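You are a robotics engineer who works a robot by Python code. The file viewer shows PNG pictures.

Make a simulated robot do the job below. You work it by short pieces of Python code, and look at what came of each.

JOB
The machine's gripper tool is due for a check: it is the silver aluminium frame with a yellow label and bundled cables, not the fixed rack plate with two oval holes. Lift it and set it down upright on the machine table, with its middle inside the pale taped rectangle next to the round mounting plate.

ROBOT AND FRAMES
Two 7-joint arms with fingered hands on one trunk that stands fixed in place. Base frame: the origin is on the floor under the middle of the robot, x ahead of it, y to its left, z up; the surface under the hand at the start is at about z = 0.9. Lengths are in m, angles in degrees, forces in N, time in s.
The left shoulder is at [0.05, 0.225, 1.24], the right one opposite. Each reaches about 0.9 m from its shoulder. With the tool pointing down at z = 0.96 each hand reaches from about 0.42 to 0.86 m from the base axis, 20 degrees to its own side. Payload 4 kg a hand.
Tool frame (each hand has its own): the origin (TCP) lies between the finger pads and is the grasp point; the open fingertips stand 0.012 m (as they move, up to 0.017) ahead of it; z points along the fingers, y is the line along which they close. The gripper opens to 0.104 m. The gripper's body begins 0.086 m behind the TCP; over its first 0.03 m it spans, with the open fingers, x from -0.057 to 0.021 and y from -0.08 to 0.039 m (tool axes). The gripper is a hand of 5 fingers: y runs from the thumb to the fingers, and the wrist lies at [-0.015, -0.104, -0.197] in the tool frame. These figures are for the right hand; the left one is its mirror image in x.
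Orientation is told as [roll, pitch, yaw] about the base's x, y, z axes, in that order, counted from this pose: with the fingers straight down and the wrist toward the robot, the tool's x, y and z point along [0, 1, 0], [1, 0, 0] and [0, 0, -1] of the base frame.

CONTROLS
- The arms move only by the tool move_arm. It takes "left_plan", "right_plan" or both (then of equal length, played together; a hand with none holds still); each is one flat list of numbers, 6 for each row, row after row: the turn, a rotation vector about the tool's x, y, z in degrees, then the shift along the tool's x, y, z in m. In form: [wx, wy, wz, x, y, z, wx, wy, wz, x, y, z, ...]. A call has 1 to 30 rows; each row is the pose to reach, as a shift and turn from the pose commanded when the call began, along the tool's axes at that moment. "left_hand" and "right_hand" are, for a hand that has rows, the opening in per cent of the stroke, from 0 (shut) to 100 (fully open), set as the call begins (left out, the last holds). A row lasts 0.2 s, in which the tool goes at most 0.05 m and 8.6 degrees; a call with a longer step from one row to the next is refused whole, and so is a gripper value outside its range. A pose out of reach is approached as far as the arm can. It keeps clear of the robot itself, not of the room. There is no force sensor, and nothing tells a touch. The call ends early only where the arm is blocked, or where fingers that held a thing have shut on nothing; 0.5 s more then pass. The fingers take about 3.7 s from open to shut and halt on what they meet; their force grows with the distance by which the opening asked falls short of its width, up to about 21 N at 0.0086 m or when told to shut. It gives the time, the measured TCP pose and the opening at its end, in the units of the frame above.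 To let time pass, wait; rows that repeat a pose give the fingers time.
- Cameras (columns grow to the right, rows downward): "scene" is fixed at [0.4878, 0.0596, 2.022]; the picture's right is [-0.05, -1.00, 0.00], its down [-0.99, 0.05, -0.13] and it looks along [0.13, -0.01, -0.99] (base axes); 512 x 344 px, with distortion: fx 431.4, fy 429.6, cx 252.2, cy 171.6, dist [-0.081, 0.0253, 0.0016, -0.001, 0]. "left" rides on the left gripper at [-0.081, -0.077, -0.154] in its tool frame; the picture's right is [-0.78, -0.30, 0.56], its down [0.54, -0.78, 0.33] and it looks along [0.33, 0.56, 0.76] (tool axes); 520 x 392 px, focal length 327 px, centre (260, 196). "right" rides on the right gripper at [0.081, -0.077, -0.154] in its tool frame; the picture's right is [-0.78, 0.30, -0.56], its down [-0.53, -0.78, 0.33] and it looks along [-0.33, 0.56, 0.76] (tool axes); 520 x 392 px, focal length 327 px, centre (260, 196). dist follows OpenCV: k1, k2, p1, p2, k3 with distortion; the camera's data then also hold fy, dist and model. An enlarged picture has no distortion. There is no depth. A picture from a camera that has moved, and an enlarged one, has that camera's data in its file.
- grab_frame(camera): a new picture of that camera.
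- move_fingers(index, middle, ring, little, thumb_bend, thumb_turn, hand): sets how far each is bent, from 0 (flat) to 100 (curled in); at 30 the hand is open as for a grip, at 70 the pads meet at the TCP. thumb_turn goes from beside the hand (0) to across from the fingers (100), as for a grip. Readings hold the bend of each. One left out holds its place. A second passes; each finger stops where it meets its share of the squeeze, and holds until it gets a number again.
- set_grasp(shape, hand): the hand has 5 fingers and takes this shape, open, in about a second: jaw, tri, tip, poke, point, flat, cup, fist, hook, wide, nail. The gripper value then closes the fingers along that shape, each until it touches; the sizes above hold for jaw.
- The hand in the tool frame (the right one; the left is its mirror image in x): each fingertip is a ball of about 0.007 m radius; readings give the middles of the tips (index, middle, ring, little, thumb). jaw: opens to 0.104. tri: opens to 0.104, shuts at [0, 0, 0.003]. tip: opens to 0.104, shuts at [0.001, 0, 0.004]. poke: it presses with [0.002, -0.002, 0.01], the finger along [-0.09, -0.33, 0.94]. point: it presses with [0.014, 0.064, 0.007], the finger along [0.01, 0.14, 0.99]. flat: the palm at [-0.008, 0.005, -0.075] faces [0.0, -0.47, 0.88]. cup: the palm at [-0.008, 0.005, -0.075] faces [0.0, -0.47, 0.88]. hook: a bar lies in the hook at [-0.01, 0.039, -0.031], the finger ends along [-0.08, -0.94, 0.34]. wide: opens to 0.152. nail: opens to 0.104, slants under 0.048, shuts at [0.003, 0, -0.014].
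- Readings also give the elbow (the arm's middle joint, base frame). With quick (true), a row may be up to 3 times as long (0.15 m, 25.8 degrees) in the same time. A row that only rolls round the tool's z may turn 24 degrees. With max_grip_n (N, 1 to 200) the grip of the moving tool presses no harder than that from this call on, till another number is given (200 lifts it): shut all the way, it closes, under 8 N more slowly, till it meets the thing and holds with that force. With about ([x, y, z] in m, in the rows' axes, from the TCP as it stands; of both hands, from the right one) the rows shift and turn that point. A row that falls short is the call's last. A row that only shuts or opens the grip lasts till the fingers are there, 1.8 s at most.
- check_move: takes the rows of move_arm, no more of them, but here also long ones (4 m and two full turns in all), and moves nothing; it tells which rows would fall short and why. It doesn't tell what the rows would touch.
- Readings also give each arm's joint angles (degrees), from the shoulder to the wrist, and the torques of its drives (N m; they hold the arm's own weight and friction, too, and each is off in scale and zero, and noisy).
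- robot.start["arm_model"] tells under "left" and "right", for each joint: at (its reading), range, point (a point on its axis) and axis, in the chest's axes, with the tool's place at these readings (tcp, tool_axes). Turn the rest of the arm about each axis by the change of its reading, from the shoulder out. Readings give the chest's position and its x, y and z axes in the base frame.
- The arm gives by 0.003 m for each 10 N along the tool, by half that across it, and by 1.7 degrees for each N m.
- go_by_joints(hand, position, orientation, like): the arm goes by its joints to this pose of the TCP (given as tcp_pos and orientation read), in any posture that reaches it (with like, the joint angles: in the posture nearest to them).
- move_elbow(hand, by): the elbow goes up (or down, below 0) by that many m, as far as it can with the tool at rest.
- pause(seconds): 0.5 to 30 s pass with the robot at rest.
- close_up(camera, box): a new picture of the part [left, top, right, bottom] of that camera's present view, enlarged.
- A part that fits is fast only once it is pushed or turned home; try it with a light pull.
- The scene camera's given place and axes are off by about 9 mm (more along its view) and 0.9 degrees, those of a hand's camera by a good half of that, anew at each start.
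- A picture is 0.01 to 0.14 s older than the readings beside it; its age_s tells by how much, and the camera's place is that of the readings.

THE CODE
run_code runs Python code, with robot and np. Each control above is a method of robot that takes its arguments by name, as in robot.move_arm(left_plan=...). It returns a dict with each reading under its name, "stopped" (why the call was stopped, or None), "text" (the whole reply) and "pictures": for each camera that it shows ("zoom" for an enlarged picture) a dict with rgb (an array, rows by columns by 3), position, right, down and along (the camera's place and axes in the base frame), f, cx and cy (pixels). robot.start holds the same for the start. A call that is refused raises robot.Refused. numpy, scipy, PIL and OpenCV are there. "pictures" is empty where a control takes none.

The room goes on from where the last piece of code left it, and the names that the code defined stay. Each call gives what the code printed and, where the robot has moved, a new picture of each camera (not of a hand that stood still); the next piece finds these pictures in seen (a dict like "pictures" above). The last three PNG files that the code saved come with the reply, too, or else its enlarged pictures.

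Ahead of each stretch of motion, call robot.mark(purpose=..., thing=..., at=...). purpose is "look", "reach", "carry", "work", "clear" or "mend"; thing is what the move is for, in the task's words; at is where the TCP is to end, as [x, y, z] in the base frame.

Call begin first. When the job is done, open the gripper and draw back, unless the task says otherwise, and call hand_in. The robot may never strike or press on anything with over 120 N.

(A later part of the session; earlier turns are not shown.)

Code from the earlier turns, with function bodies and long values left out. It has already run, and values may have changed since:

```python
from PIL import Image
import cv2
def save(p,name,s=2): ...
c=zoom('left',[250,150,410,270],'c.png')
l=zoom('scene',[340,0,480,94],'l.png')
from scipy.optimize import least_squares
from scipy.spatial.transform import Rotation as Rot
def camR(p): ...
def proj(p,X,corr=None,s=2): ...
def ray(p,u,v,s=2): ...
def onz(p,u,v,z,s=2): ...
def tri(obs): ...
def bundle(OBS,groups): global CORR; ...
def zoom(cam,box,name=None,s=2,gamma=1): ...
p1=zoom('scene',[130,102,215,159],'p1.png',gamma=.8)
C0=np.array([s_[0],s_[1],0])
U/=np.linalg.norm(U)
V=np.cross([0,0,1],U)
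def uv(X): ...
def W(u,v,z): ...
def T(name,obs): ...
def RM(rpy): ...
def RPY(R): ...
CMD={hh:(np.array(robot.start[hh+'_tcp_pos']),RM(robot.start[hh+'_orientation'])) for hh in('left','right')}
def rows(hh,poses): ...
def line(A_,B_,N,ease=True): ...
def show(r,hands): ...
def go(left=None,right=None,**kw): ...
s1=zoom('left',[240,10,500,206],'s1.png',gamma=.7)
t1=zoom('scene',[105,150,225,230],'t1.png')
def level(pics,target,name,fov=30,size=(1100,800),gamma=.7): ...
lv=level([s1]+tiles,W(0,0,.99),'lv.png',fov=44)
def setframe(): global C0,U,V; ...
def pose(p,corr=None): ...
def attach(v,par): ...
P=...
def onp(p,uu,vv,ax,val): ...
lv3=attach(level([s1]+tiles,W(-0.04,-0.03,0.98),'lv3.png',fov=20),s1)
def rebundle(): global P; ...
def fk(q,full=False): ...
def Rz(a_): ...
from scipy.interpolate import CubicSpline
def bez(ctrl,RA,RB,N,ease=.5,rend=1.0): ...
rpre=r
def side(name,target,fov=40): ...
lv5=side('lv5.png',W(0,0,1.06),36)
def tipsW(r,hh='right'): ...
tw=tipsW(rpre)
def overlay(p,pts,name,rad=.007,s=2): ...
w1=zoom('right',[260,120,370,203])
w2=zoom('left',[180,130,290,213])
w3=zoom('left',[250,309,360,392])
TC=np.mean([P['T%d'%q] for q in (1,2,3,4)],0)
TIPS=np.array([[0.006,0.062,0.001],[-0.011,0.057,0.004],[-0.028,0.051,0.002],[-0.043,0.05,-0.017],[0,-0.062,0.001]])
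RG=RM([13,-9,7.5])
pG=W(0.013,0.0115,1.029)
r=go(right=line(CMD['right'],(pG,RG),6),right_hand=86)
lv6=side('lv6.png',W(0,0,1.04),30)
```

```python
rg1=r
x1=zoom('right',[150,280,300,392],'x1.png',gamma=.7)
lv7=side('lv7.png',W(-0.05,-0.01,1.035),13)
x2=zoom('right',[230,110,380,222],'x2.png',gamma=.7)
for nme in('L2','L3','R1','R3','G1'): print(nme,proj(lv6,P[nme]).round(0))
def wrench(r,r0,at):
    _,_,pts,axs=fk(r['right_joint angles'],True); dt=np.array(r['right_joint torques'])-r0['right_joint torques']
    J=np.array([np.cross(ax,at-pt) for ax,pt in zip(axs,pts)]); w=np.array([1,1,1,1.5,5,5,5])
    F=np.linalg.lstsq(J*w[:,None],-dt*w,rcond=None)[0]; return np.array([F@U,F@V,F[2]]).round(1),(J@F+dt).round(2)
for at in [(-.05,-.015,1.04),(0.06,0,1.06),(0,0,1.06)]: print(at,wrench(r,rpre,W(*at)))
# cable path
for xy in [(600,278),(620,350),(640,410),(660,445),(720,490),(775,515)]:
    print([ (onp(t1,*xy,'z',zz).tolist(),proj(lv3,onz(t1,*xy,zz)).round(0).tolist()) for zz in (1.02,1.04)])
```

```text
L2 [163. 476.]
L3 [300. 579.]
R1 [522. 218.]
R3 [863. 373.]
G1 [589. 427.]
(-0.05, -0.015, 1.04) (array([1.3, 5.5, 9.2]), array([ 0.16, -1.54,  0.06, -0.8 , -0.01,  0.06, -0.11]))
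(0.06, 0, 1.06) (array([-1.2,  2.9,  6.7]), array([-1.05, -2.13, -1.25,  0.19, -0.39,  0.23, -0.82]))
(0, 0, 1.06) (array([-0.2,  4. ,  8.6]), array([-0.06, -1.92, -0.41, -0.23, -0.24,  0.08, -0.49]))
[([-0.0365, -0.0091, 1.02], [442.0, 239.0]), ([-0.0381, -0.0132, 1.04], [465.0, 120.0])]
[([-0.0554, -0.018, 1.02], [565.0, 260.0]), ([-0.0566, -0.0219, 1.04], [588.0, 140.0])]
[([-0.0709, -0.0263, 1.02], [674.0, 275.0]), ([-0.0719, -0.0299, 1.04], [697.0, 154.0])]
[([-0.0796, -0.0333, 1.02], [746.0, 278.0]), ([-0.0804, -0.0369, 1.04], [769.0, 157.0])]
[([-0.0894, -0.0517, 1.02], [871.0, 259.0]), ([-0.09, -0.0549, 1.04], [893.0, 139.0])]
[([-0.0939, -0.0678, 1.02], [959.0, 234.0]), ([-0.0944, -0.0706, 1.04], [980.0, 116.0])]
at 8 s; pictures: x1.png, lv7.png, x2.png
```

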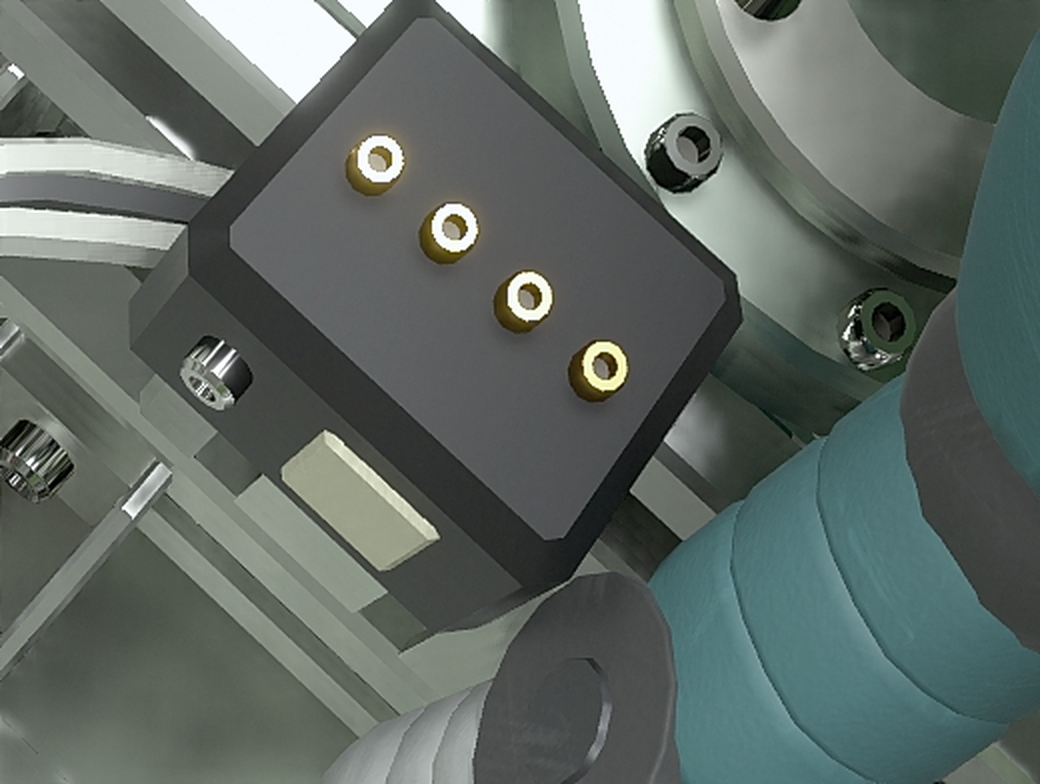

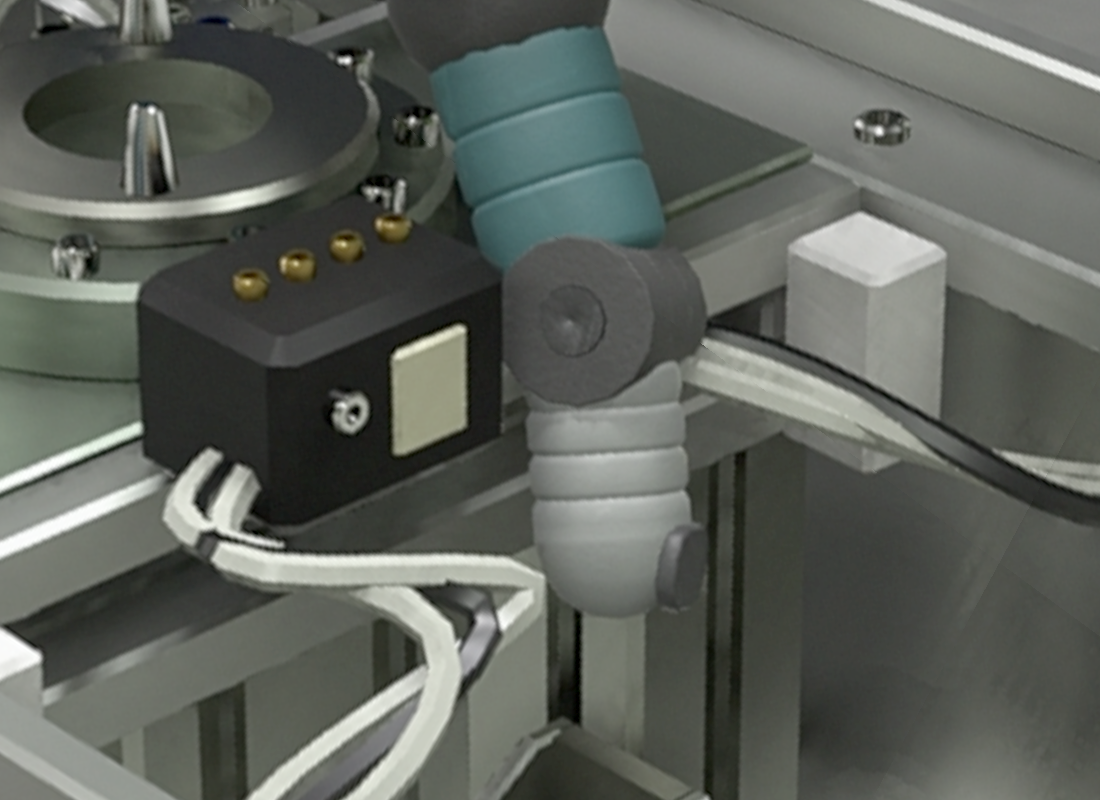

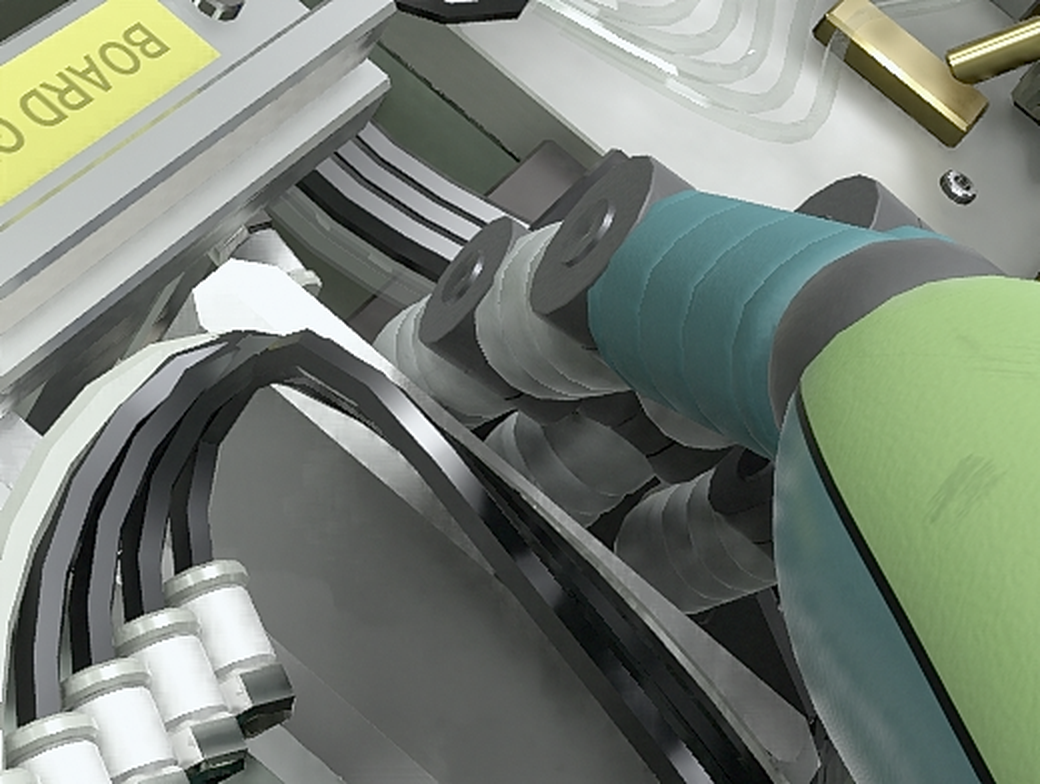

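```python
Rm=RM(rg1['right_orientation']);pm=np.array(rg1['right_tcp_pos'])
for nme,ob in [('IP face',[(lv7,572,320),(x1,572,714)]),('idx DIP face',[(lv6,252,268),(x2,461,280)]),('idx PIP face',[(lv6,296,201),(x2,588,230)])]:
    X=T(nme,ob); print('  tool',((X-pm)@Rm).round(4))
o,dd=ray(lv7,610,540); X=o+dd*((pm+Rm@[0.004,0,0]-o)@Rm[:,0])/(dd@Rm[:,0]); print('ball',uv(X),((X-pm)@Rm).round(4))
o,dd=ray(lv6,700,302); X=o+dd*((pm+Rm@[0.002,0,0]-o)@Rm[:,0])/(dd@Rm[:,0]); print('mcp',uv(X),((X-pm)@Rm).round(4))
o,dd=ray(lv6,660,118); X=o+dd*((pm+Rm@[0.00,0,0]-o)@Rm[:,0])/(dd@Rm[:,0]); print('cmc',uv(X),((X-pm)@Rm).round(4))
overlay(lv7,tipsW(rg1),'ov.png')
x3=zoom('scene',[130,105,220,165],'x3.png')
```

```text
IP face [-0.0584 -0.0042  1.049 ] [6.3, 12.0]
  tool [ 0.0105 -0.0663 -0.023 ]
idx DIP face [0.0643 0.0444 1.0656] [1.2, 3.3]
  tool [ 0.0162  0.0665 -0.0189]
idx PIP face [0.0535 0.0373 1.0852] [0.4, 1.2]
  tool [ 0.0178  0.0569 -0.0404]
ball [-0.0619 -0.0068  1.0251] [ 0.004  -0.074  -0.0008]
mcp [-0.0393 -0.0128  1.0757] [ 0.002  -0.0474 -0.0498]
cmc [-0.0195 -0.0167  1.1138] [-0.     -0.0246 -0.0863]
at 8 s; pictures: ov.png, x3.png
```

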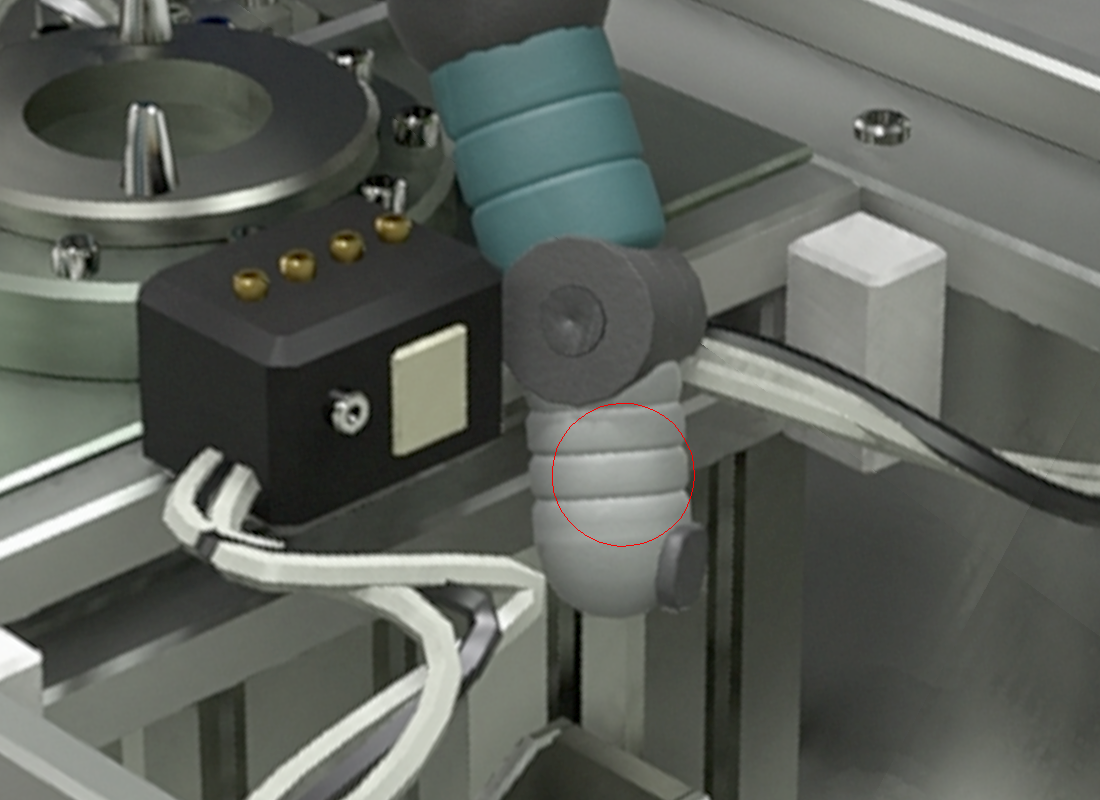

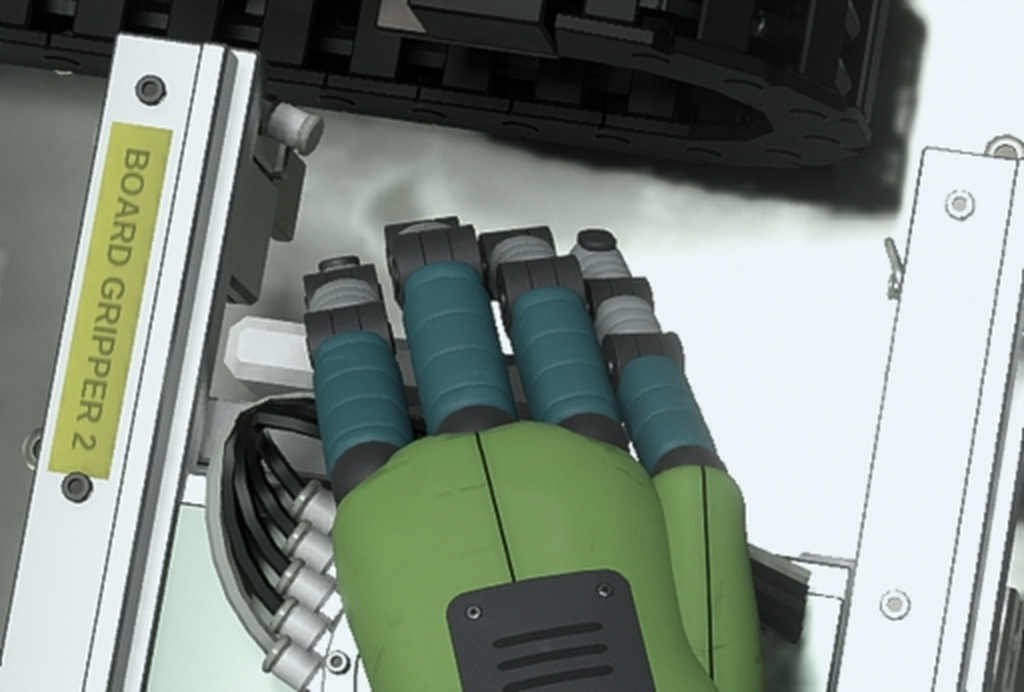

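```python
ft=np.array(rg1['right_fingertips']); ft[4,0]=0
for rpy in([13,-6.5,5.5],[14,-7,5.5],[15,-7,5.5],[13,-5,5.5]):
  R=RM(rpy); pos=W(-0.055,-0.0105,1.042)-R@np.array([0,-0.068,-0.018])
  print(rpy,uv(pos),[uv(pos+R@t).tolist() for t in ft])
  for dy in(0,):
    tc=TC*[1,1,0]-0.01*U-0.005*V
    pg=tc+Rz(dy)@(pos-C0); Rg=Rz(dy)@R; up=np.array([0,0,.19])
    print(' ',dy,robot.check_move(right_plan=rows('right',[(pos,R),(pos+up*.5,R),(pos+up*.75,R),(pos+up-.02*V,R),(pg+up,Rg),(pg,Rg)]))['text'].split('\n')[0])
```

```text
[13, -6.5, 5.5] [0.0103 0.0137 1.0323] [[0.0791, 0.039, 1.0483], [0.0833, 0.0239, 1.0423], [0.088, 0.0081, 1.0423], [0.0883, -0.0129, 1.0588], [-0.0599, -0.0096, 1.0315]]
  0 every row is in reach
[14, -7, 5.5] [0.0103 0.014  1.033 ] [[0.079, 0.0391, 1.0497], [0.0832, 0.0241, 1.0434], [0.0879, 0.0084, 1.0431], [0.0883, -0.013, 1.0593], [-0.0599, -0.0094, 1.0315]]
  0 every row is in reach
[15, -7, 5.5] [0.0102 0.0143 1.033 ] [[0.0789, 0.0393, 1.0498], [0.0831, 0.0244, 1.0433], [0.0879, 0.0087, 1.0427], [0.0884, -0.0129, 1.0585], [-0.0599, -0.0092, 1.0315]]
  0 every row is in reach
[13, -5, 5.5] [0.0101 0.0136 1.0305] [[0.0792, 0.039, 1.0445], [0.0832, 0.0239, 1.0386], [0.0879, 0.0081, 1.0386], [0.0887, -0.0128, 1.0553], [-0.0602, -0.0097, 1.0316]]
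  0 every row is in reach
at 8 s; pictures: scene
```

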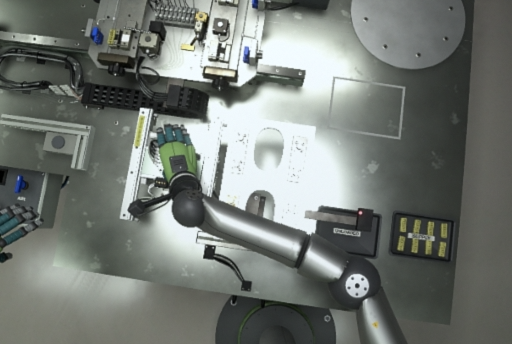

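```python
RG=RM([13,-6,5.5]); pG=W(-0.055,-0.0105,1.042)-RG@np.array([0,-0.068,-0.018])
robot.mark(purpose='reach',thing='gripper tool',at=[float(x) for x in pG])
r=go(right=[(pG,RG)])
print([uv(t).tolist() for t in tipsW(r)], pG)
r=go(right=[(pG,RG)],right_hand=0)
rg2=r
print([uv(t).tolist() for t in tipsW(r)], pG)
lv6=side('lv6.png',W(0,0,1.04),26)
x1=zoom('right',[150,280,300,392],'x1.png',gamma=.7)
x2=zoom('right',[230,110,380,222],'x2.png',gamma=.7)
```

```text
t 9.0 stopped None
right tcp_pos [0.6534, 0.2631, 1.0339]
right orientation [13.1, -6.1, 5.2]
right grip_width 0.1302
right bend [21.0, 22.0, 21.0, 13.0, 0.0, 100.0]
right fingertips [[0.0067, 0.0743, -0.0063], [-0.0109, 0.0734, -0.0043], [-0.0269, 0.0733, -0.008], [-0.0428, 0.0694, -0.0292], [-0.0036, -0.0721, -0.0068]]
right joint angles [88.8, -18.3, -94.7, 46.4, -124.1, 56.8, -104.4]
right joint torques [17.4, 0.65, 5.64, 2.55, -0.01, -0.05, -0.27]
right elbow [0.3754, -0.097, 1.2323]

[[0.0779, 0.0404, 1.0494], [0.0824, 0.0244, 1.0434], [0.087, 0.0086, 1.0434], [0.0874, -0.0125, 1.0599], [-0.0585, -0.0111, 1.032]] [0.65409588 0.26207478 1.03166535]
t 12.2 stopped None
right tcp_pos [0.6521, 0.2616, 1.0339]
right orientation [13.4, -5.7, 5.7]
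right grip_width 0.1186
right bend [23.0, 27.0, 29.0, 25.0, 10.0, 98.0]
right fingertips [[0.0051, 0.0723, -0.0061], [-0.0119, 0.0653, 0.001], [-0.0271, 0.0619, -0.0019], [-0.0441, 0.0616, -0.0216], [0.0004, -0.0536, 0.003]]
right joint angles [88.8, -17.9, -94.4, 46.7, -123.6, 56.5, -105.2]
right joint torques [17.12, -1.35, 6.65, 3.03, 0.03, -0.91, -0.08]
right elbow [0.3799, -0.1004, 1.23]

[[0.0754, 0.0373, 1.0482], [0.0742, 0.0213, 1.0367], [0.0756, 0.0056, 1.0356], [0.0801, -0.0151, 1.0508], [-0.0426, -0.0018, 1.0258]] [0.65409588 0.26207478 1.03166535]
at 12 s; pictures: scene, right, lv6.png, x1.png, x2.png
```

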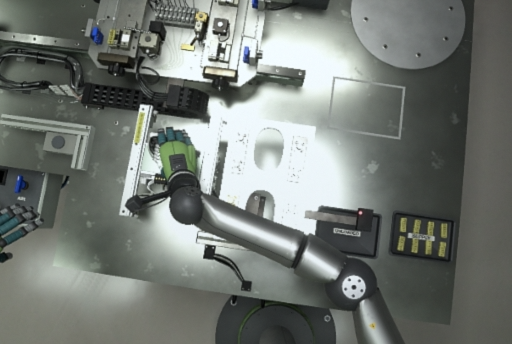

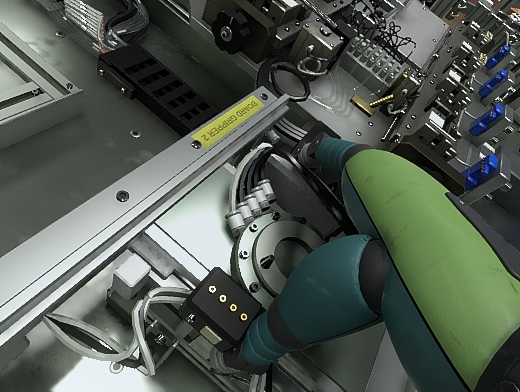

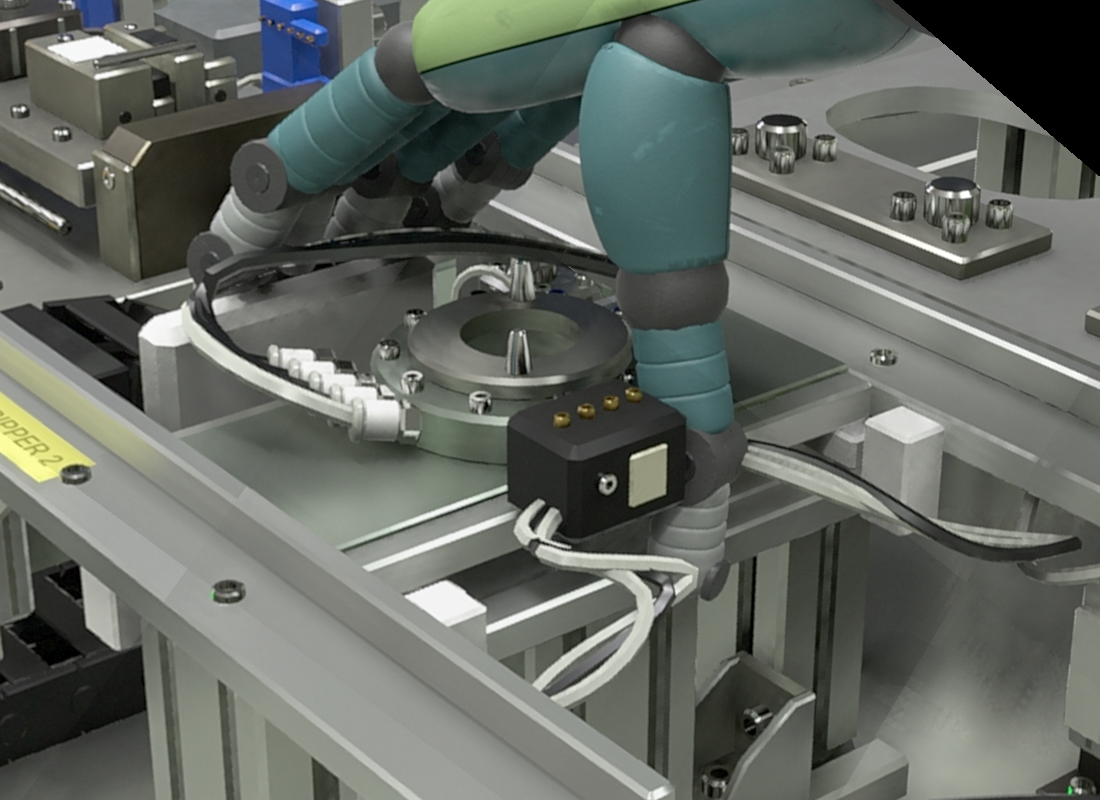

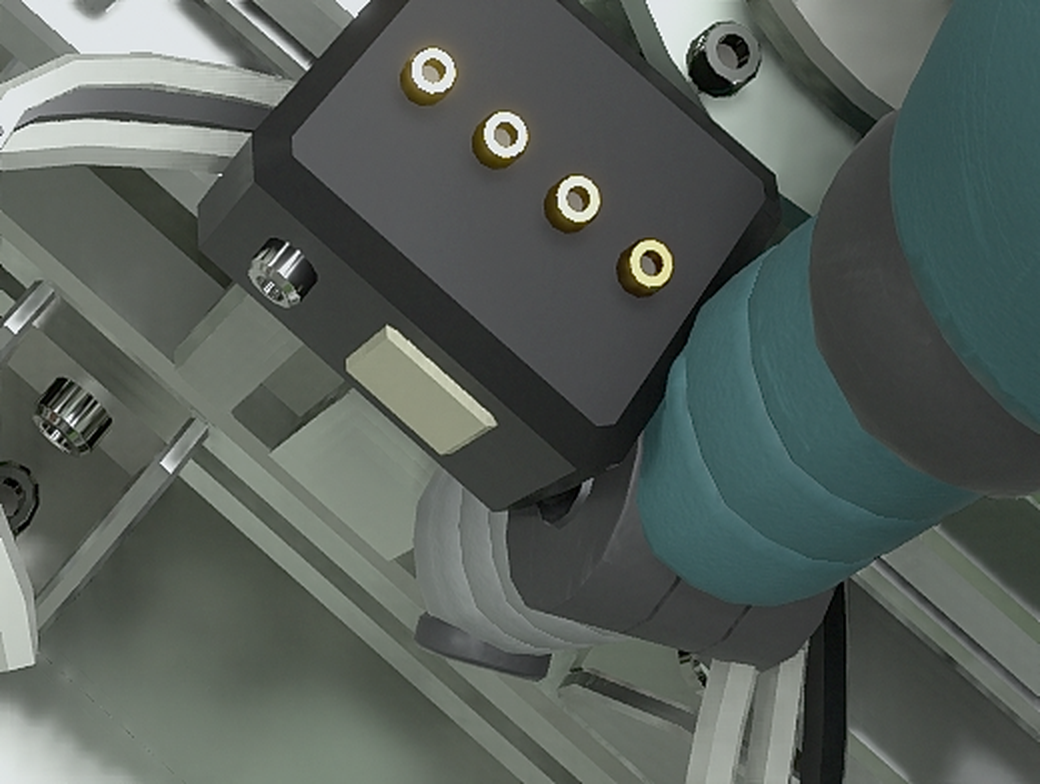

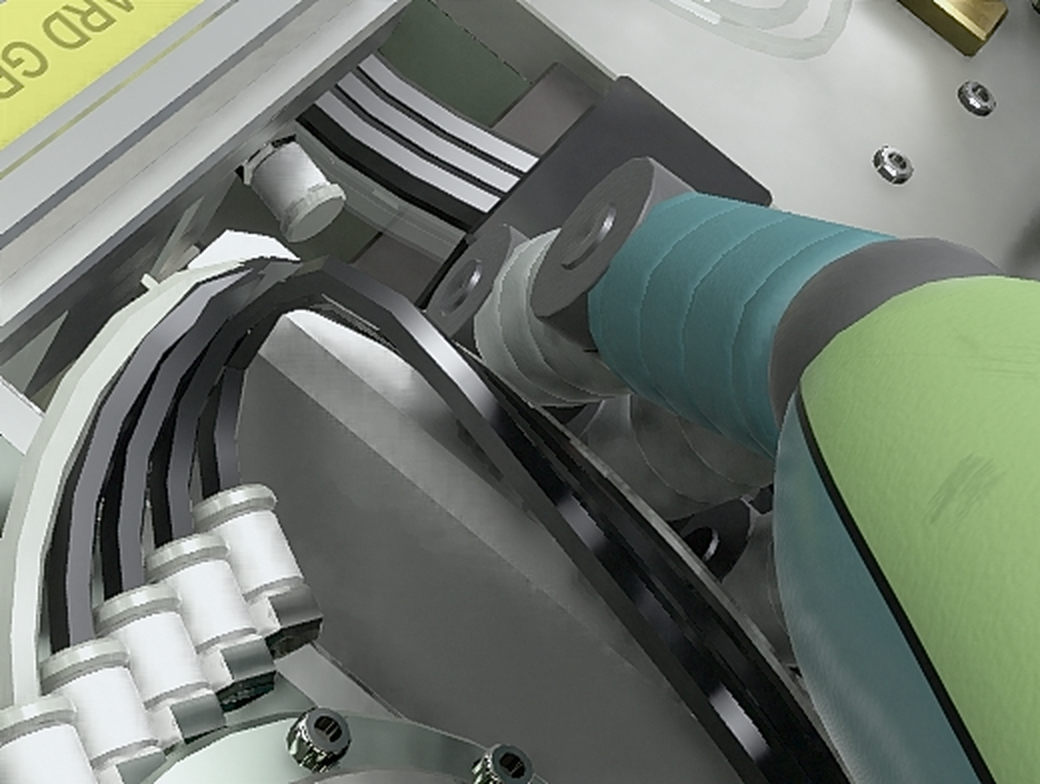

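```python
def diff(pa,pb,name,g=.7):
    A_=cv2.cvtColor(pa['rgb'],cv2.COLOR_RGB2GRAY);B_=cv2.cvtColor(pb['rgb'],cv2.COLOR_RGB2GRAY)
    im=np.dstack([A_,B_,B_]); save({'rgb':(255*(im/255.)**g).astype(np.uint8)},name)
s1b=zoom('left',[240,10,500,206],'s1b.png',gamma=.7); diff(s1,s1b,'d1.png')
x3b=zoom('scene',[130,105,220,165]); diff(x3,x3b,'d2.png',1)
```

```text
at 12 s; pictures: s1b.png, d1.png, d2.png
```

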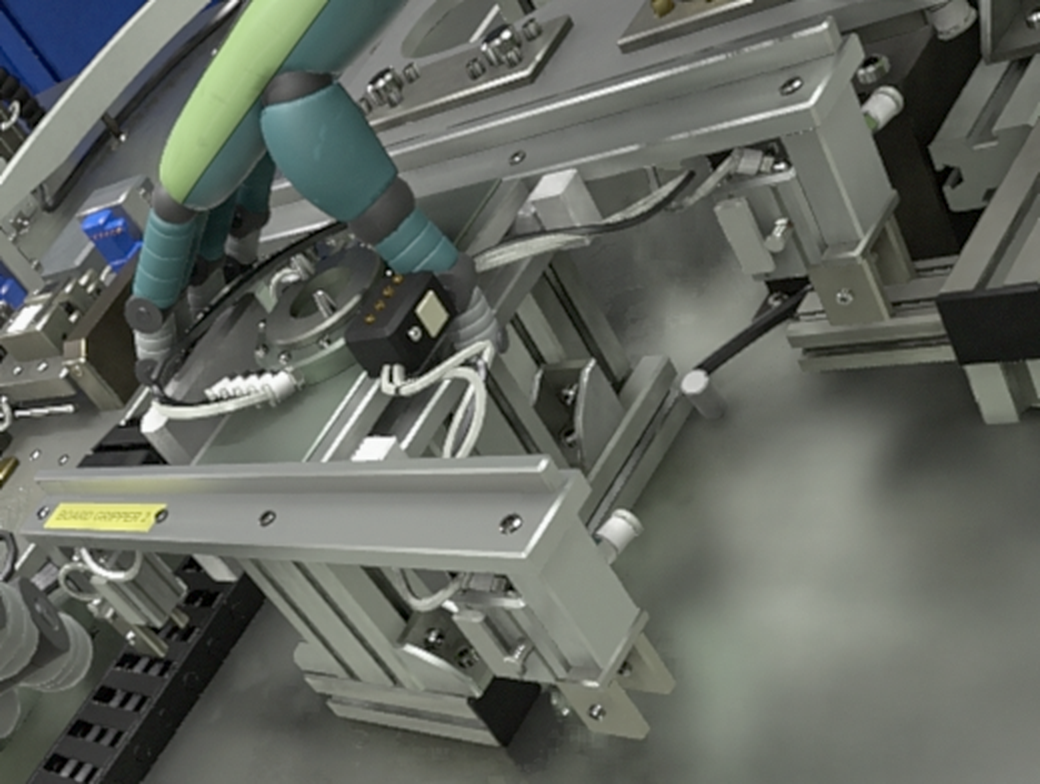

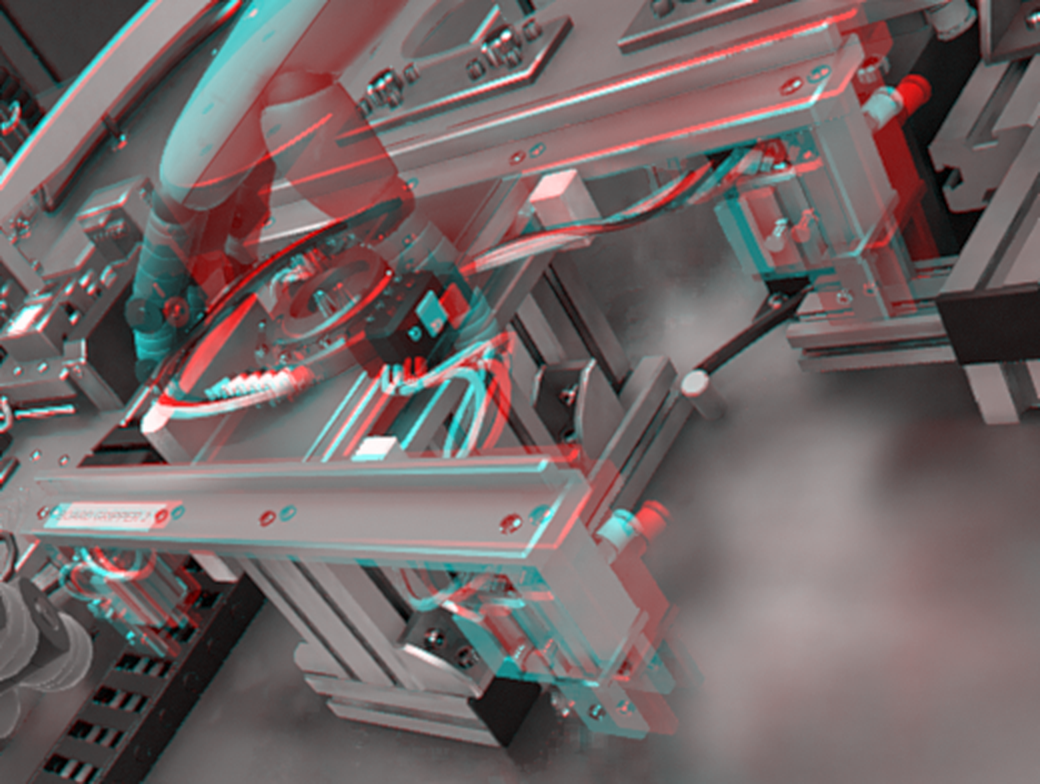

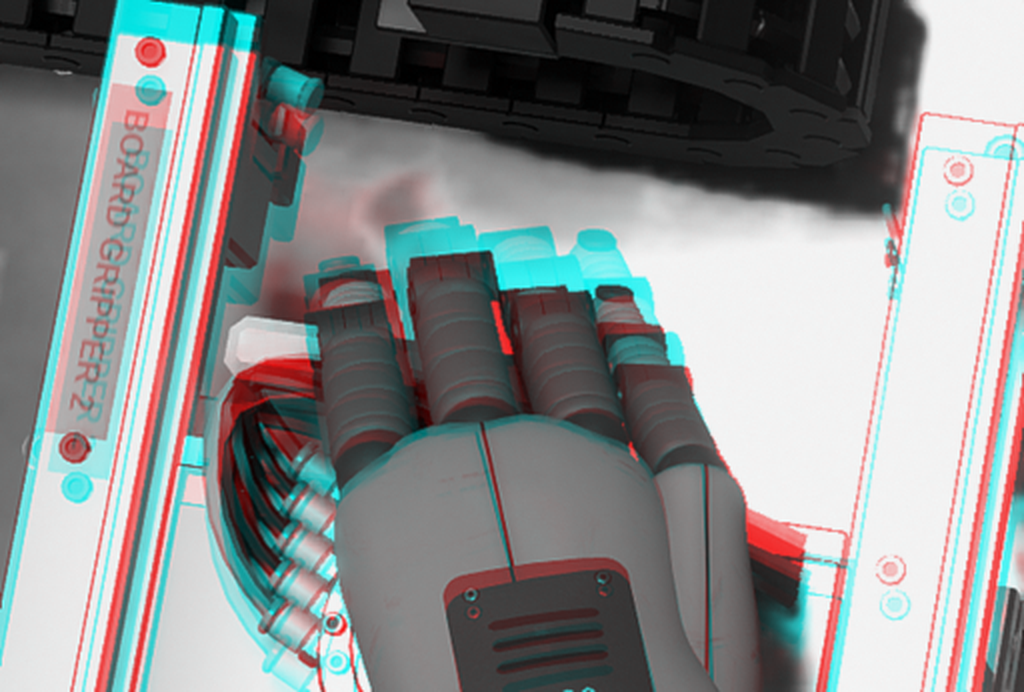

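```python
MODEL={nme:uv(P[nme]) for nme in P if nme[0] in 'LRFG'}
def fitpose(obs,x0=np.zeros(6)):
    def X(x,mm): 
        q=Rot.from_rotvec(x[3:]).apply(np.array(mm)-[0,0,1.035])+[0,0,1.035]+x[:3]; return W(*q)
    s=least_squares(lambda x:np.concatenate([proj(p,X(x,MODEL[nme]))-[uu,vv] for nme,p,uu,vv in obs]),x0,x_scale=.01,loss='soft_l1',f_scale=3)
    print('shift',s.x[:3].round(4),'rot',np.degrees(s.x[3:]).round(2),'res',np.abs(s.fun).max().round(1)); return s.x,(lambda mm:X(s.x,mm))
xo,OW=fitpose([('L1',x3b,150,50),('L2',x3b,74,446),('R1',x3b,958,169),('R2',x3b,890,569),('L2',lv6,75,472),('L3',lv6,228,589),('R3',lv6,883,354),('L4',s1b,511,521),('R4',s1b,792,85)])
# far cable bundle: intersect rays of the top view with curves in other views
def curve(pa,ptsa,pb,ptsb):
    ptsb=np.array(ptsb,float); dense=CubicSpline(np.arange(len(ptsb)),ptsb)(np.linspace(0,len(ptsb)-1,500))
    for xy in ptsa:
        zs=np.linspace(1.03,1.08,101); dd=[np.linalg.norm(dense-proj(pb,onz(pa,*xy,z)),axis=1).min() for z in zs]
        print(uv(onz(pa,*xy,zs[np.argmin(dd)])),round(min(dd),1))
print('far');curve(p1,[(330,455),(450,477),(560,510),(650,543),(750,590),(850,637)],lv,[(380,222),(420,210),(470,204),(520,204),(570,212),(610,222),(642,231)])
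print('far');curve(p1,[(330,455),(450,477),(560,510),(650,543),(750,590),(850,637)],c,[(300,358),(430,292),(540,272),(700,266),(848,268)])
print('near');curve(p1,[(330,490),(450,525),(560,570),(650,610),(750,660)],c,[(300,378),(400,352),(600,318),(750,318),(866,326)])
# link geometry at bend 30 from the left hand
Rl=RM(rpre['left_orientation']);pl=np.array(rpre['left_tcp_pos'])
for nme,p,uu,vv,xx in [('PIP',w2,510,240,-.0178),('DIP',w2,680,312,-.0155),('ball',w2,690,402,-.0055),('IP',w3,490,240,-.008),('tball',w3,560,430,0)]:
    o,dd=ray(p,uu,vv); X=o+dd*((pl+Rl@[xx,0,0]-o)@Rl[:,0])/(dd@Rl[:,0]); print(nme,((X-pl)@Rl).round(4))
pts=np.array([onp(l,uu,vv,'z',.9)[:2] for uu,vv in [(84,100),(150,330),(330,477),(520,513),(720,462),(870,300),(907,130)]])
s_=np.linalg.lstsq(np.c_[2*pts,np.ones(len(pts))],(pts**2).sum(1),rcond=None)[0]; print('round plate',s_[:2],np.sqrt(s_[2]+s_[0]**2+s_[1]**2))
for rpy in([20,-5,-25],[24,-5,-25],[28,-5,-25],[24,-5,-33],[28,-5,-33],[32,-5,-33],[28,0,-33],[28,5,-33]):
    R=RM(rpy); pos=W(0.003,-0.01,1.04)
    print(rpy,robot.check_move(right_plan=rows('right',[(pos,R),(pos+[0,0,.07],R),(pos+[0,0,.14],R),(W(.22,-.47,1.18),R),(W(.22,-.47,.98),R)]))['text'].split('\n')[0])
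```

```text
shift [0.0074 0.0018 0.0011] rot [-0.05  0.04 -0.25] res 2.3
far
[0.0508 0.0392 1.063 ] 0.4
[0.0499 0.016  1.0625] 0.3
[ 0.0471 -0.0052  1.06  ] 0.3
[ 0.044  -0.0225  1.056 ] 0.1
[ 0.0388 -0.0417  1.0495] 0.3
[ 0.0339 -0.0609  1.041 ] 0.4
far
[0.0519 0.0409 1.0565] 0.5
[0.0496 0.0156 1.0645] 0.3
[ 0.0466 -0.0059  1.063 ] 0.2
[ 0.0442 -0.0222  1.0545] 0.6
[ 0.039  -0.0415  1.048 ] 0.6
[ 0.0343 -0.0605  1.038 ] 0.5
near
[0.0447 0.039  1.0595] 0.2
[0.0417 0.0157 1.057 ] 0.7
[ 0.0358 -0.0071  1.0595] 0.8
[ 0.0307 -0.0252  1.059 ] 0.6
[ 0.0252 -0.0442  1.0505] 0.4
PIP [-0.0178  0.0379 -0.0338]
DIP [-0.0155  0.0481 -0.0089]
ball [-0.0055  0.0576  0.01  ]
IP [-0.008  -0.0551 -0.0091]
tball [-0.     -0.0616  0.0077]
round plate [ 0.53667538 -0.55059808] 0.16398016835369114
[20, -5, -25] every row is in reach
[24, -5, -25] every row is in reach
[28, -5, -25] every row is in reach
[24, -5, -33] every row is in reach
[28, -5, -33] every row is in reach
[32, -5, -33] every row is in reach
[28, 0, -33] every row is in reach
[28, 5, -33] every row is in reach
at 12 s; pictures: scene
```

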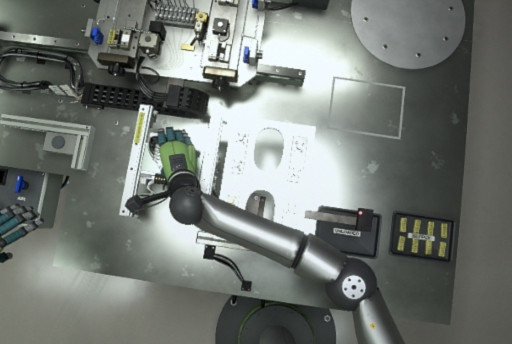

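```python
def inhand(r,p,uu,vv,xx):
    R=RM(r['right_orientation']);pp=np.array(r['right_tcp_pos']);o,dd=ray(p,uu,vv); X=o+dd*((pp+R@[xx,0,0]-o)@R[:,0])/(dd@R[:,0]); return ((X-pp)@R).round(4)
print(rpre['right_fingertips'])
for nme,uu,vv,xx in [('MCP',436,18,.012),('PIP',317,92,.0165),('DIP',273,160,.0145),('ball',272,207,.005),('MCPt',673,170,0),('IP',700,290,.008),('tball',728,370,-.001)]: print(nme,inhand(rpre,lv5,uu,vv,xx))
print(rg2['right_fingertips'])
for nme,uu,vv,xx in [('MCP',412,60,.012),('PIP',256,177,.0165),('DIP',208,263,.0145),('CMC',665,65,0),('MCPt',672,288,0),('IP',682,467,.008),('tball',688,560,0)]: print(nme,inhand(rg2,lv6,uu,vv,xx))
lv7=side('lv7.png',W(-0.04,-0.01,1.03),13)
y1=zoom('scene',[170,130,230,170],'y1.png',gamma=2.5)
```

```text
[[0.0056, 0.0746, -0.0075], [-0.0111, 0.0766, -0.007], [-0.0275, 0.0761, -0.0105], [-0.0438, 0.0721, -0.0313], [-0.0011, -0.0761, -0.0084]]
MCP [ 0.012   0.0274 -0.0704]
PIP [ 0.0165  0.0578 -0.0414]
DIP [ 0.0145  0.0696 -0.018 ]
ball [ 0.005   0.0735 -0.0021]
MCPt [ 0.     -0.0471 -0.0486]
IP [ 0.008  -0.0665 -0.022 ]
tball [-0.001  -0.0769 -0.0019]
[[0.0051, 0.0723, -0.0061], [-0.0119, 0.0653, 0.001], [-0.0271, 0.0619, -0.0019], [-0.0441, 0.0616, -0.0216], [0.0004, -0.0536, 0.003]]
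MCP [ 0.012   0.027  -0.0734]
PIP [ 0.0165  0.0575 -0.0396]
DIP [ 0.0145  0.0677 -0.0168]
CMC [ 0.     -0.0242 -0.0861]
MCPt [ 0.     -0.0372 -0.0438]
IP [ 0.008  -0.0526 -0.0122]
tball [ 0.     -0.0551  0.0087]
at 12 s; pictures: lv7.png, y1.png
```

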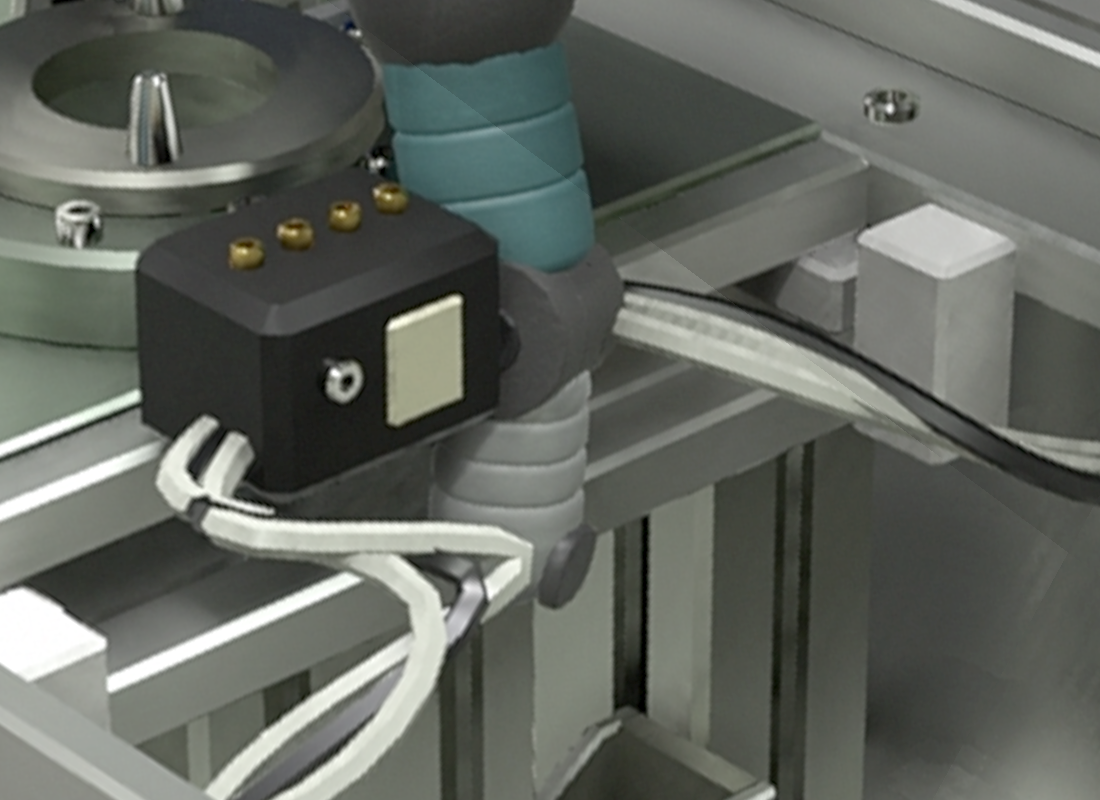

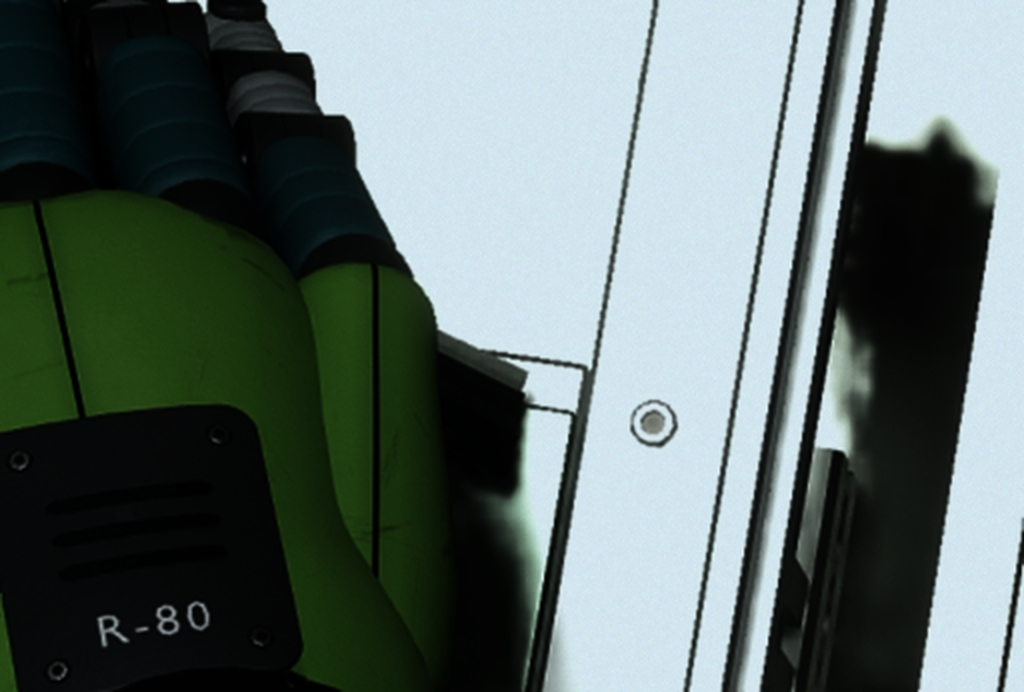

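```python
from scipy.optimize import linprog
def unit(x): x=np.array(x,float); return x/np.linalg.norm(x)
def nrm(az,up): az,up=np.radians([az,up]); return np.array([np.cos(az)*np.cos(up),np.sin(az)*np.cos(up),np.sin(up)])
def cap(contacts,limits,mu,ydir,com=(-0.005,0.002,1.012)):
    cols=[];own=[]
    for nme,pp,nn in contacts:
        e1=unit(np.cross(nn,[.1,.2,.9]));e2=np.cross(nn,e1)
        for th in np.linspace(0,2*np.pi,16,endpoint=False):
            F=nn+mu*(np.cos(th)*e1+np.sin(th)*e2); cols.append(np.r_[F,np.cross(np.array(pp)-com,F)]);own.append(nme)
    A_=np.array(cols).T; Aeq=np.c_[A_,[0,0,-1,0,0,0]]; Aub=[];bub=[]
    for nme,(lim,dirn) in limits.items():
        dd={'+':ydir,'-':-ydir,'d':np.array([0,0,-1.])}[dirn]
        Aub.append(np.r_[(dd@A_[:3])*(np.array(own)==nme),0]);bub.append(lim)
        Aub.append(np.r_[A_[2]*(np.array(own)==nme),0]);bub.append(2*lim)
    s=linprog(np.r_[np.zeros(len(own)),-1],A_ub=Aub,b_ub=bub,A_eq=Aeq,b_eq=np.zeros(6))
    return round(-s.fun,1) if s.status==0 else None
I=('i',(0.043,-0.029,1.053),nrm(166,8));M=('m',(0.039,-0.044,1.046),nrm(166,12));Rr=('r',(0.037,-0.056,1.03),nrm(180,0));Lt=('l',(0.03,-0.076,1.036),np.array([0,0,-1.]))
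notch=[('t',(-0.05,0,1.04),nrm(90,10)),('t',(-0.048,-0.015,1.04),nrm(-65,-15))]
for nme,th,yd in [('notch',notch,nrm(-14,0)),('conn16',[('t',(-0.055,0.016,1.04),nrm(0,0))],nrm(-23,0)),('conn8',[('t',(-0.055,0.008,1.04),nrm(0,0))],nrm(-20,0)),('conn16hook',[('t',(-0.055,0.016,1.036),nrm(0,15))],nrm(-23,0))]:
    for fn,fc,lim in [('tip',[I],{'i':(21,'-')}),('tri',[I,M],{'i':(10.5,'-'),'m':(10.5,'-')}),('tri+lever',[I,M,Lt],{'i':(10.5,'-'),'m':(10.5,'-'),'l':(8,'d')}),('jaw',[I,M,Rr],{'i':(7,'-'),'m':(7,'-'),'r':(7,'-')}),('jaw+lever',[I,M,Rr,Lt],{'i':(5.3,'-'),'m':(5.3,'-'),'r':(5.3,'-'),'l':(8,'d')})]:
        print(nme,fn,[cap(th+fc,dict(lim,t=(21,'+')),mu,yd) for mu in(.6,.8,1.0,1.3)])
```

```text
notch tip [39.0, 49.3, 60.3, 78.1]
notch tri [38.6, 49.3, 60.9, 79.1]
notch tri+lever [38.6, 49.3, 60.9, 79.1]
notch jaw [31.8, 41.5, 51.9, 68.2]
notch jaw+lever [24.1, 31.4, 39.3, 51.6]
conn16 tip [-0.0, -0.0, -0.0, -0.0]
conn16 tri [3.7, 7.0, 10.0, 14.1]
conn16 tri+lever [7.7, 17.2, 27.1, 38.8]
conn16 jaw [2.8, 10.9, 14.8, 20.6]
conn16 jaw+lever [4.4, 12.6, 22.4, 33.2]
conn8 tip [-0.0, -0.0, -0.0, -0.0]
conn8 tri [2.9, 5.2, 7.3, 10.2]
conn8 tri+lever [10.4, 20.2, 28.5, 37.9]
conn8 jaw [5.8, 9.3, 12.2, 16.7]
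conn8 jaw+lever [7.6, 15.9, 22.5, 28.7]
conn16hook tip [-0.0, -0.0, -0.0, -0.0]
conn16hook tri [3.0, 6.3, 9.3, 13.4]
conn16hook tri+lever [20.5, 36.3, 41.7, 49.5]
conn16hook jaw [4.9, 10.7, 14.9, 20.7]
conn16hook jaw+lever [14.2, 21.2, 26.9, 34.8]
at 12 s; pictures: none, as the robot has not moved
```

```python
def uvx(X): X=np.array(X)-C0; return np.stack([X@U,X@V,X[...,2]],-1)
def dbox(q,lo,hi): return np.linalg.norm(np.maximum(np.maximum(np.array(lo)-q,q-np.array(hi)),0),axis=-1)
def dpoly(q,pts,rad):
    pts=np.array(pts); dn=np.concatenate([np.linspace(pts[w],pts[w+1],20) for w in range(len(pts)-1)]); return np.linalg.norm(q[:,None]-dn,axis=-1).min(1)-rad
def obst(q,sh):
    o=q-sh
    return dict(block=dbox(q,[.054,-.012,.95],[.070,.062,1.052]),stand=dbox(q,[-.036,-.075,.9],[.038,.075,1.018]),
      conn=dbox(o,[-.055,0,1.035],[-.033,.03,1.056]),plate=dbox(o,[-.036,-.07,1.026],[.037,.07,1.036]),rail=dbox(o,[-.139,-.1,1.026],[.127,-.07,1.035]),ridge=dbox(o,[-.139,-.096,1.03],[.127,-.092,1.045]),
      ncab=dpoly(o,[(-.038,-.013,1.04),(-.0566,-.022,1.04),(-.072,-.03,1.04),(-.08,-.037,1.038),(-.09,-.055,1.03)],.003),
      fcab=dpoly(o,[(.051,.04,1.061),(.05,.016,1.063),(.047,-.005,1.06),(.044,-.0225,1.055),(.039,-.0417,1.049),(.034,-.061,1.04)],.0018))
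HAND90=dict(i=[(.009,.058,-.041),(.007,.0696,-.018),(.0056,.0745,-.002)],m=[(-.011,.066,-.042),(-.011,.076,-.017),(-.011,.077,-.001)],r=[(-.029,.062,-.046),(-.028,.073,-.021),(-.0275,.077,-.005)],l=[(-.046,.05,-.058),(-.045,.066,-.04),(-.0438,.075,-.026)],t=[(0,-.047,-.0486),(0,-.0665,-.022),(0,-.077,-.002)])
HANDC=dict(i=[(.009,.047,-.03),(.007,.05,-.004),(.006,.046,.012)],m=[(-.011,.052,-.03),(-.011,.052,-.003),(-.011,.046,.013)],r=[(-.029,.052,-.032),(-.028,.055,-.007),(-.028,.05,.01)],l=[(-.046,.043,-.046),(-.045,.049,-.025),(-.043,.048,-.009)],t=[(0,-.039,-.0445),(0,-.055,-.014),(0,-.0585,.0075)])
def clear(ps,hand,sh,thr=.004):
    out=[]
    for fn,pts in hand.items():
        pts=np.array(pts); dn=np.concatenate([np.linspace(pts[w],pts[w+1],12) for w in range(len(pts)-1)])
        for on,dd in obst(uvx(ps[0]+dn@ps[1].T),np.array(sh)).items():
            cl=dd.min()-(.0078 if fn=='t' else .007)
            if cl<thr: out.append('%s-%s %.1f'%(fn,on,cl*1000))
    return out
sh=np.array([.0074,.0018,0])
cur=(np.array(rg2['right_tcp_pos']),RM(rg2['right_orientation']))
print('now',clear(cur,dict(t=[(0,-.0372,-.0438),(0,-.0526,-.0122),(0.0004,-.0551,.0087)]),sh))
def target(sh,rpy=[19,-7.5,-25.3],tb=(-.0525,-.0055,1.030)):
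    R=RM(rpy); return (W(*(np.array(tb)+sh))-R@np.array(HANDC['t'][2]),R)
G2=target(sh); print(uv(G2[0]),{fn:(uv(G2[0]+G2[1]@np.array(x[2]))-sh).round(4).tolist() for fn,x in HANDC.items()})
print('closed',clear(G2,HANDC,sh))
hov=(G2[0]+[0,0,.02],G2[1])
path=bez([CMD['right'][0],CMD['right'][0]+[-.002,0,.025],hov[0]+[0,.01,.005],hov[0]],CMD['right'][1],G2[1],6)
for ps in [CMD['right']]+path+line(hov,G2,3): print(uv(ps[0]),clear(ps,HAND90,sh),clear(ps,HAND90,[0,0,0]))
pg=W(.22,-.47,0)+(G2[0]-W(*sh))
print(robot.check_move(right_plan=rows('right',path+[G2,(G2[0]+[0,0,.07],G2[1]),(G2[0]+[0,0,.15],G2[1]),(pg+[0,0,.15],G2[1]),(pg+[0,0,-.055],G2[1])]))['text'])
```

```text
now ['t-stand 0.4', 't-conn -1.7', 't-ncab -1.1']
[ 0.0097 -0.0197  1.0447] {'i': [0.0501, -0.0234, 1.0414], 'm': [0.0472, -0.0389, 1.0349], 'r': [0.0473, -0.0564, 1.0328], 'l': [0.0389, -0.0753, 1.0455], 't': [-0.0525, -0.0055, 1.03]}
closed ['i-block 2.6', 'i-fcab -1.1', 'm-plate 3.2', 'm-fcab 1.7', 'r-plate 3.3', 'l-rail 3.5', 't-conn -0.9', 't-ncab -1.0']
[0.0102 0.0137 1.0317] ['i-block -1.5', 'i-fcab 2.9', 't-ncab 0.7'] ['i-block -1.5', 't-conn 2.8', 't-ncab -0.9']
[0.0098 0.013  1.0381] ['i-block 1.7', 't-conn 3.4'] ['i-block 1.7', 't-conn -0.2']
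[0.0091 0.0102 1.047 ] [] ['t-conn -1.6']
[0.0086 0.0041 1.0561] [] ['t-conn 1.5']
[ 0.0085 -0.0045  1.0628] [] ['t-conn 3.9']
[ 0.0089 -0.0134  1.0657] [] ['t-conn 3.8']
[ 0.0097 -0.0197  1.0647] [] ['t-conn 2.1']
[ 0.0097 -0.0197  1.0587] [] ['t-conn 1.4']
[ 0.0097 -0.0197  1.0506] [] ['t-conn 1.3']
[ 0.0097 -0.0197  1.0447] [] ['t-conn 1.3']
every row is in reach
right fingertips at the last pose, as now bent (base frame): [[0.826, -0.301, 1.006], [0.815, -0.311, 0.993], [0.806, -0.324, 0.991], [0.794, -0.343, 1.004], [0.713, -0.25, 0.98]]
at 12 s; pictures: scene
```

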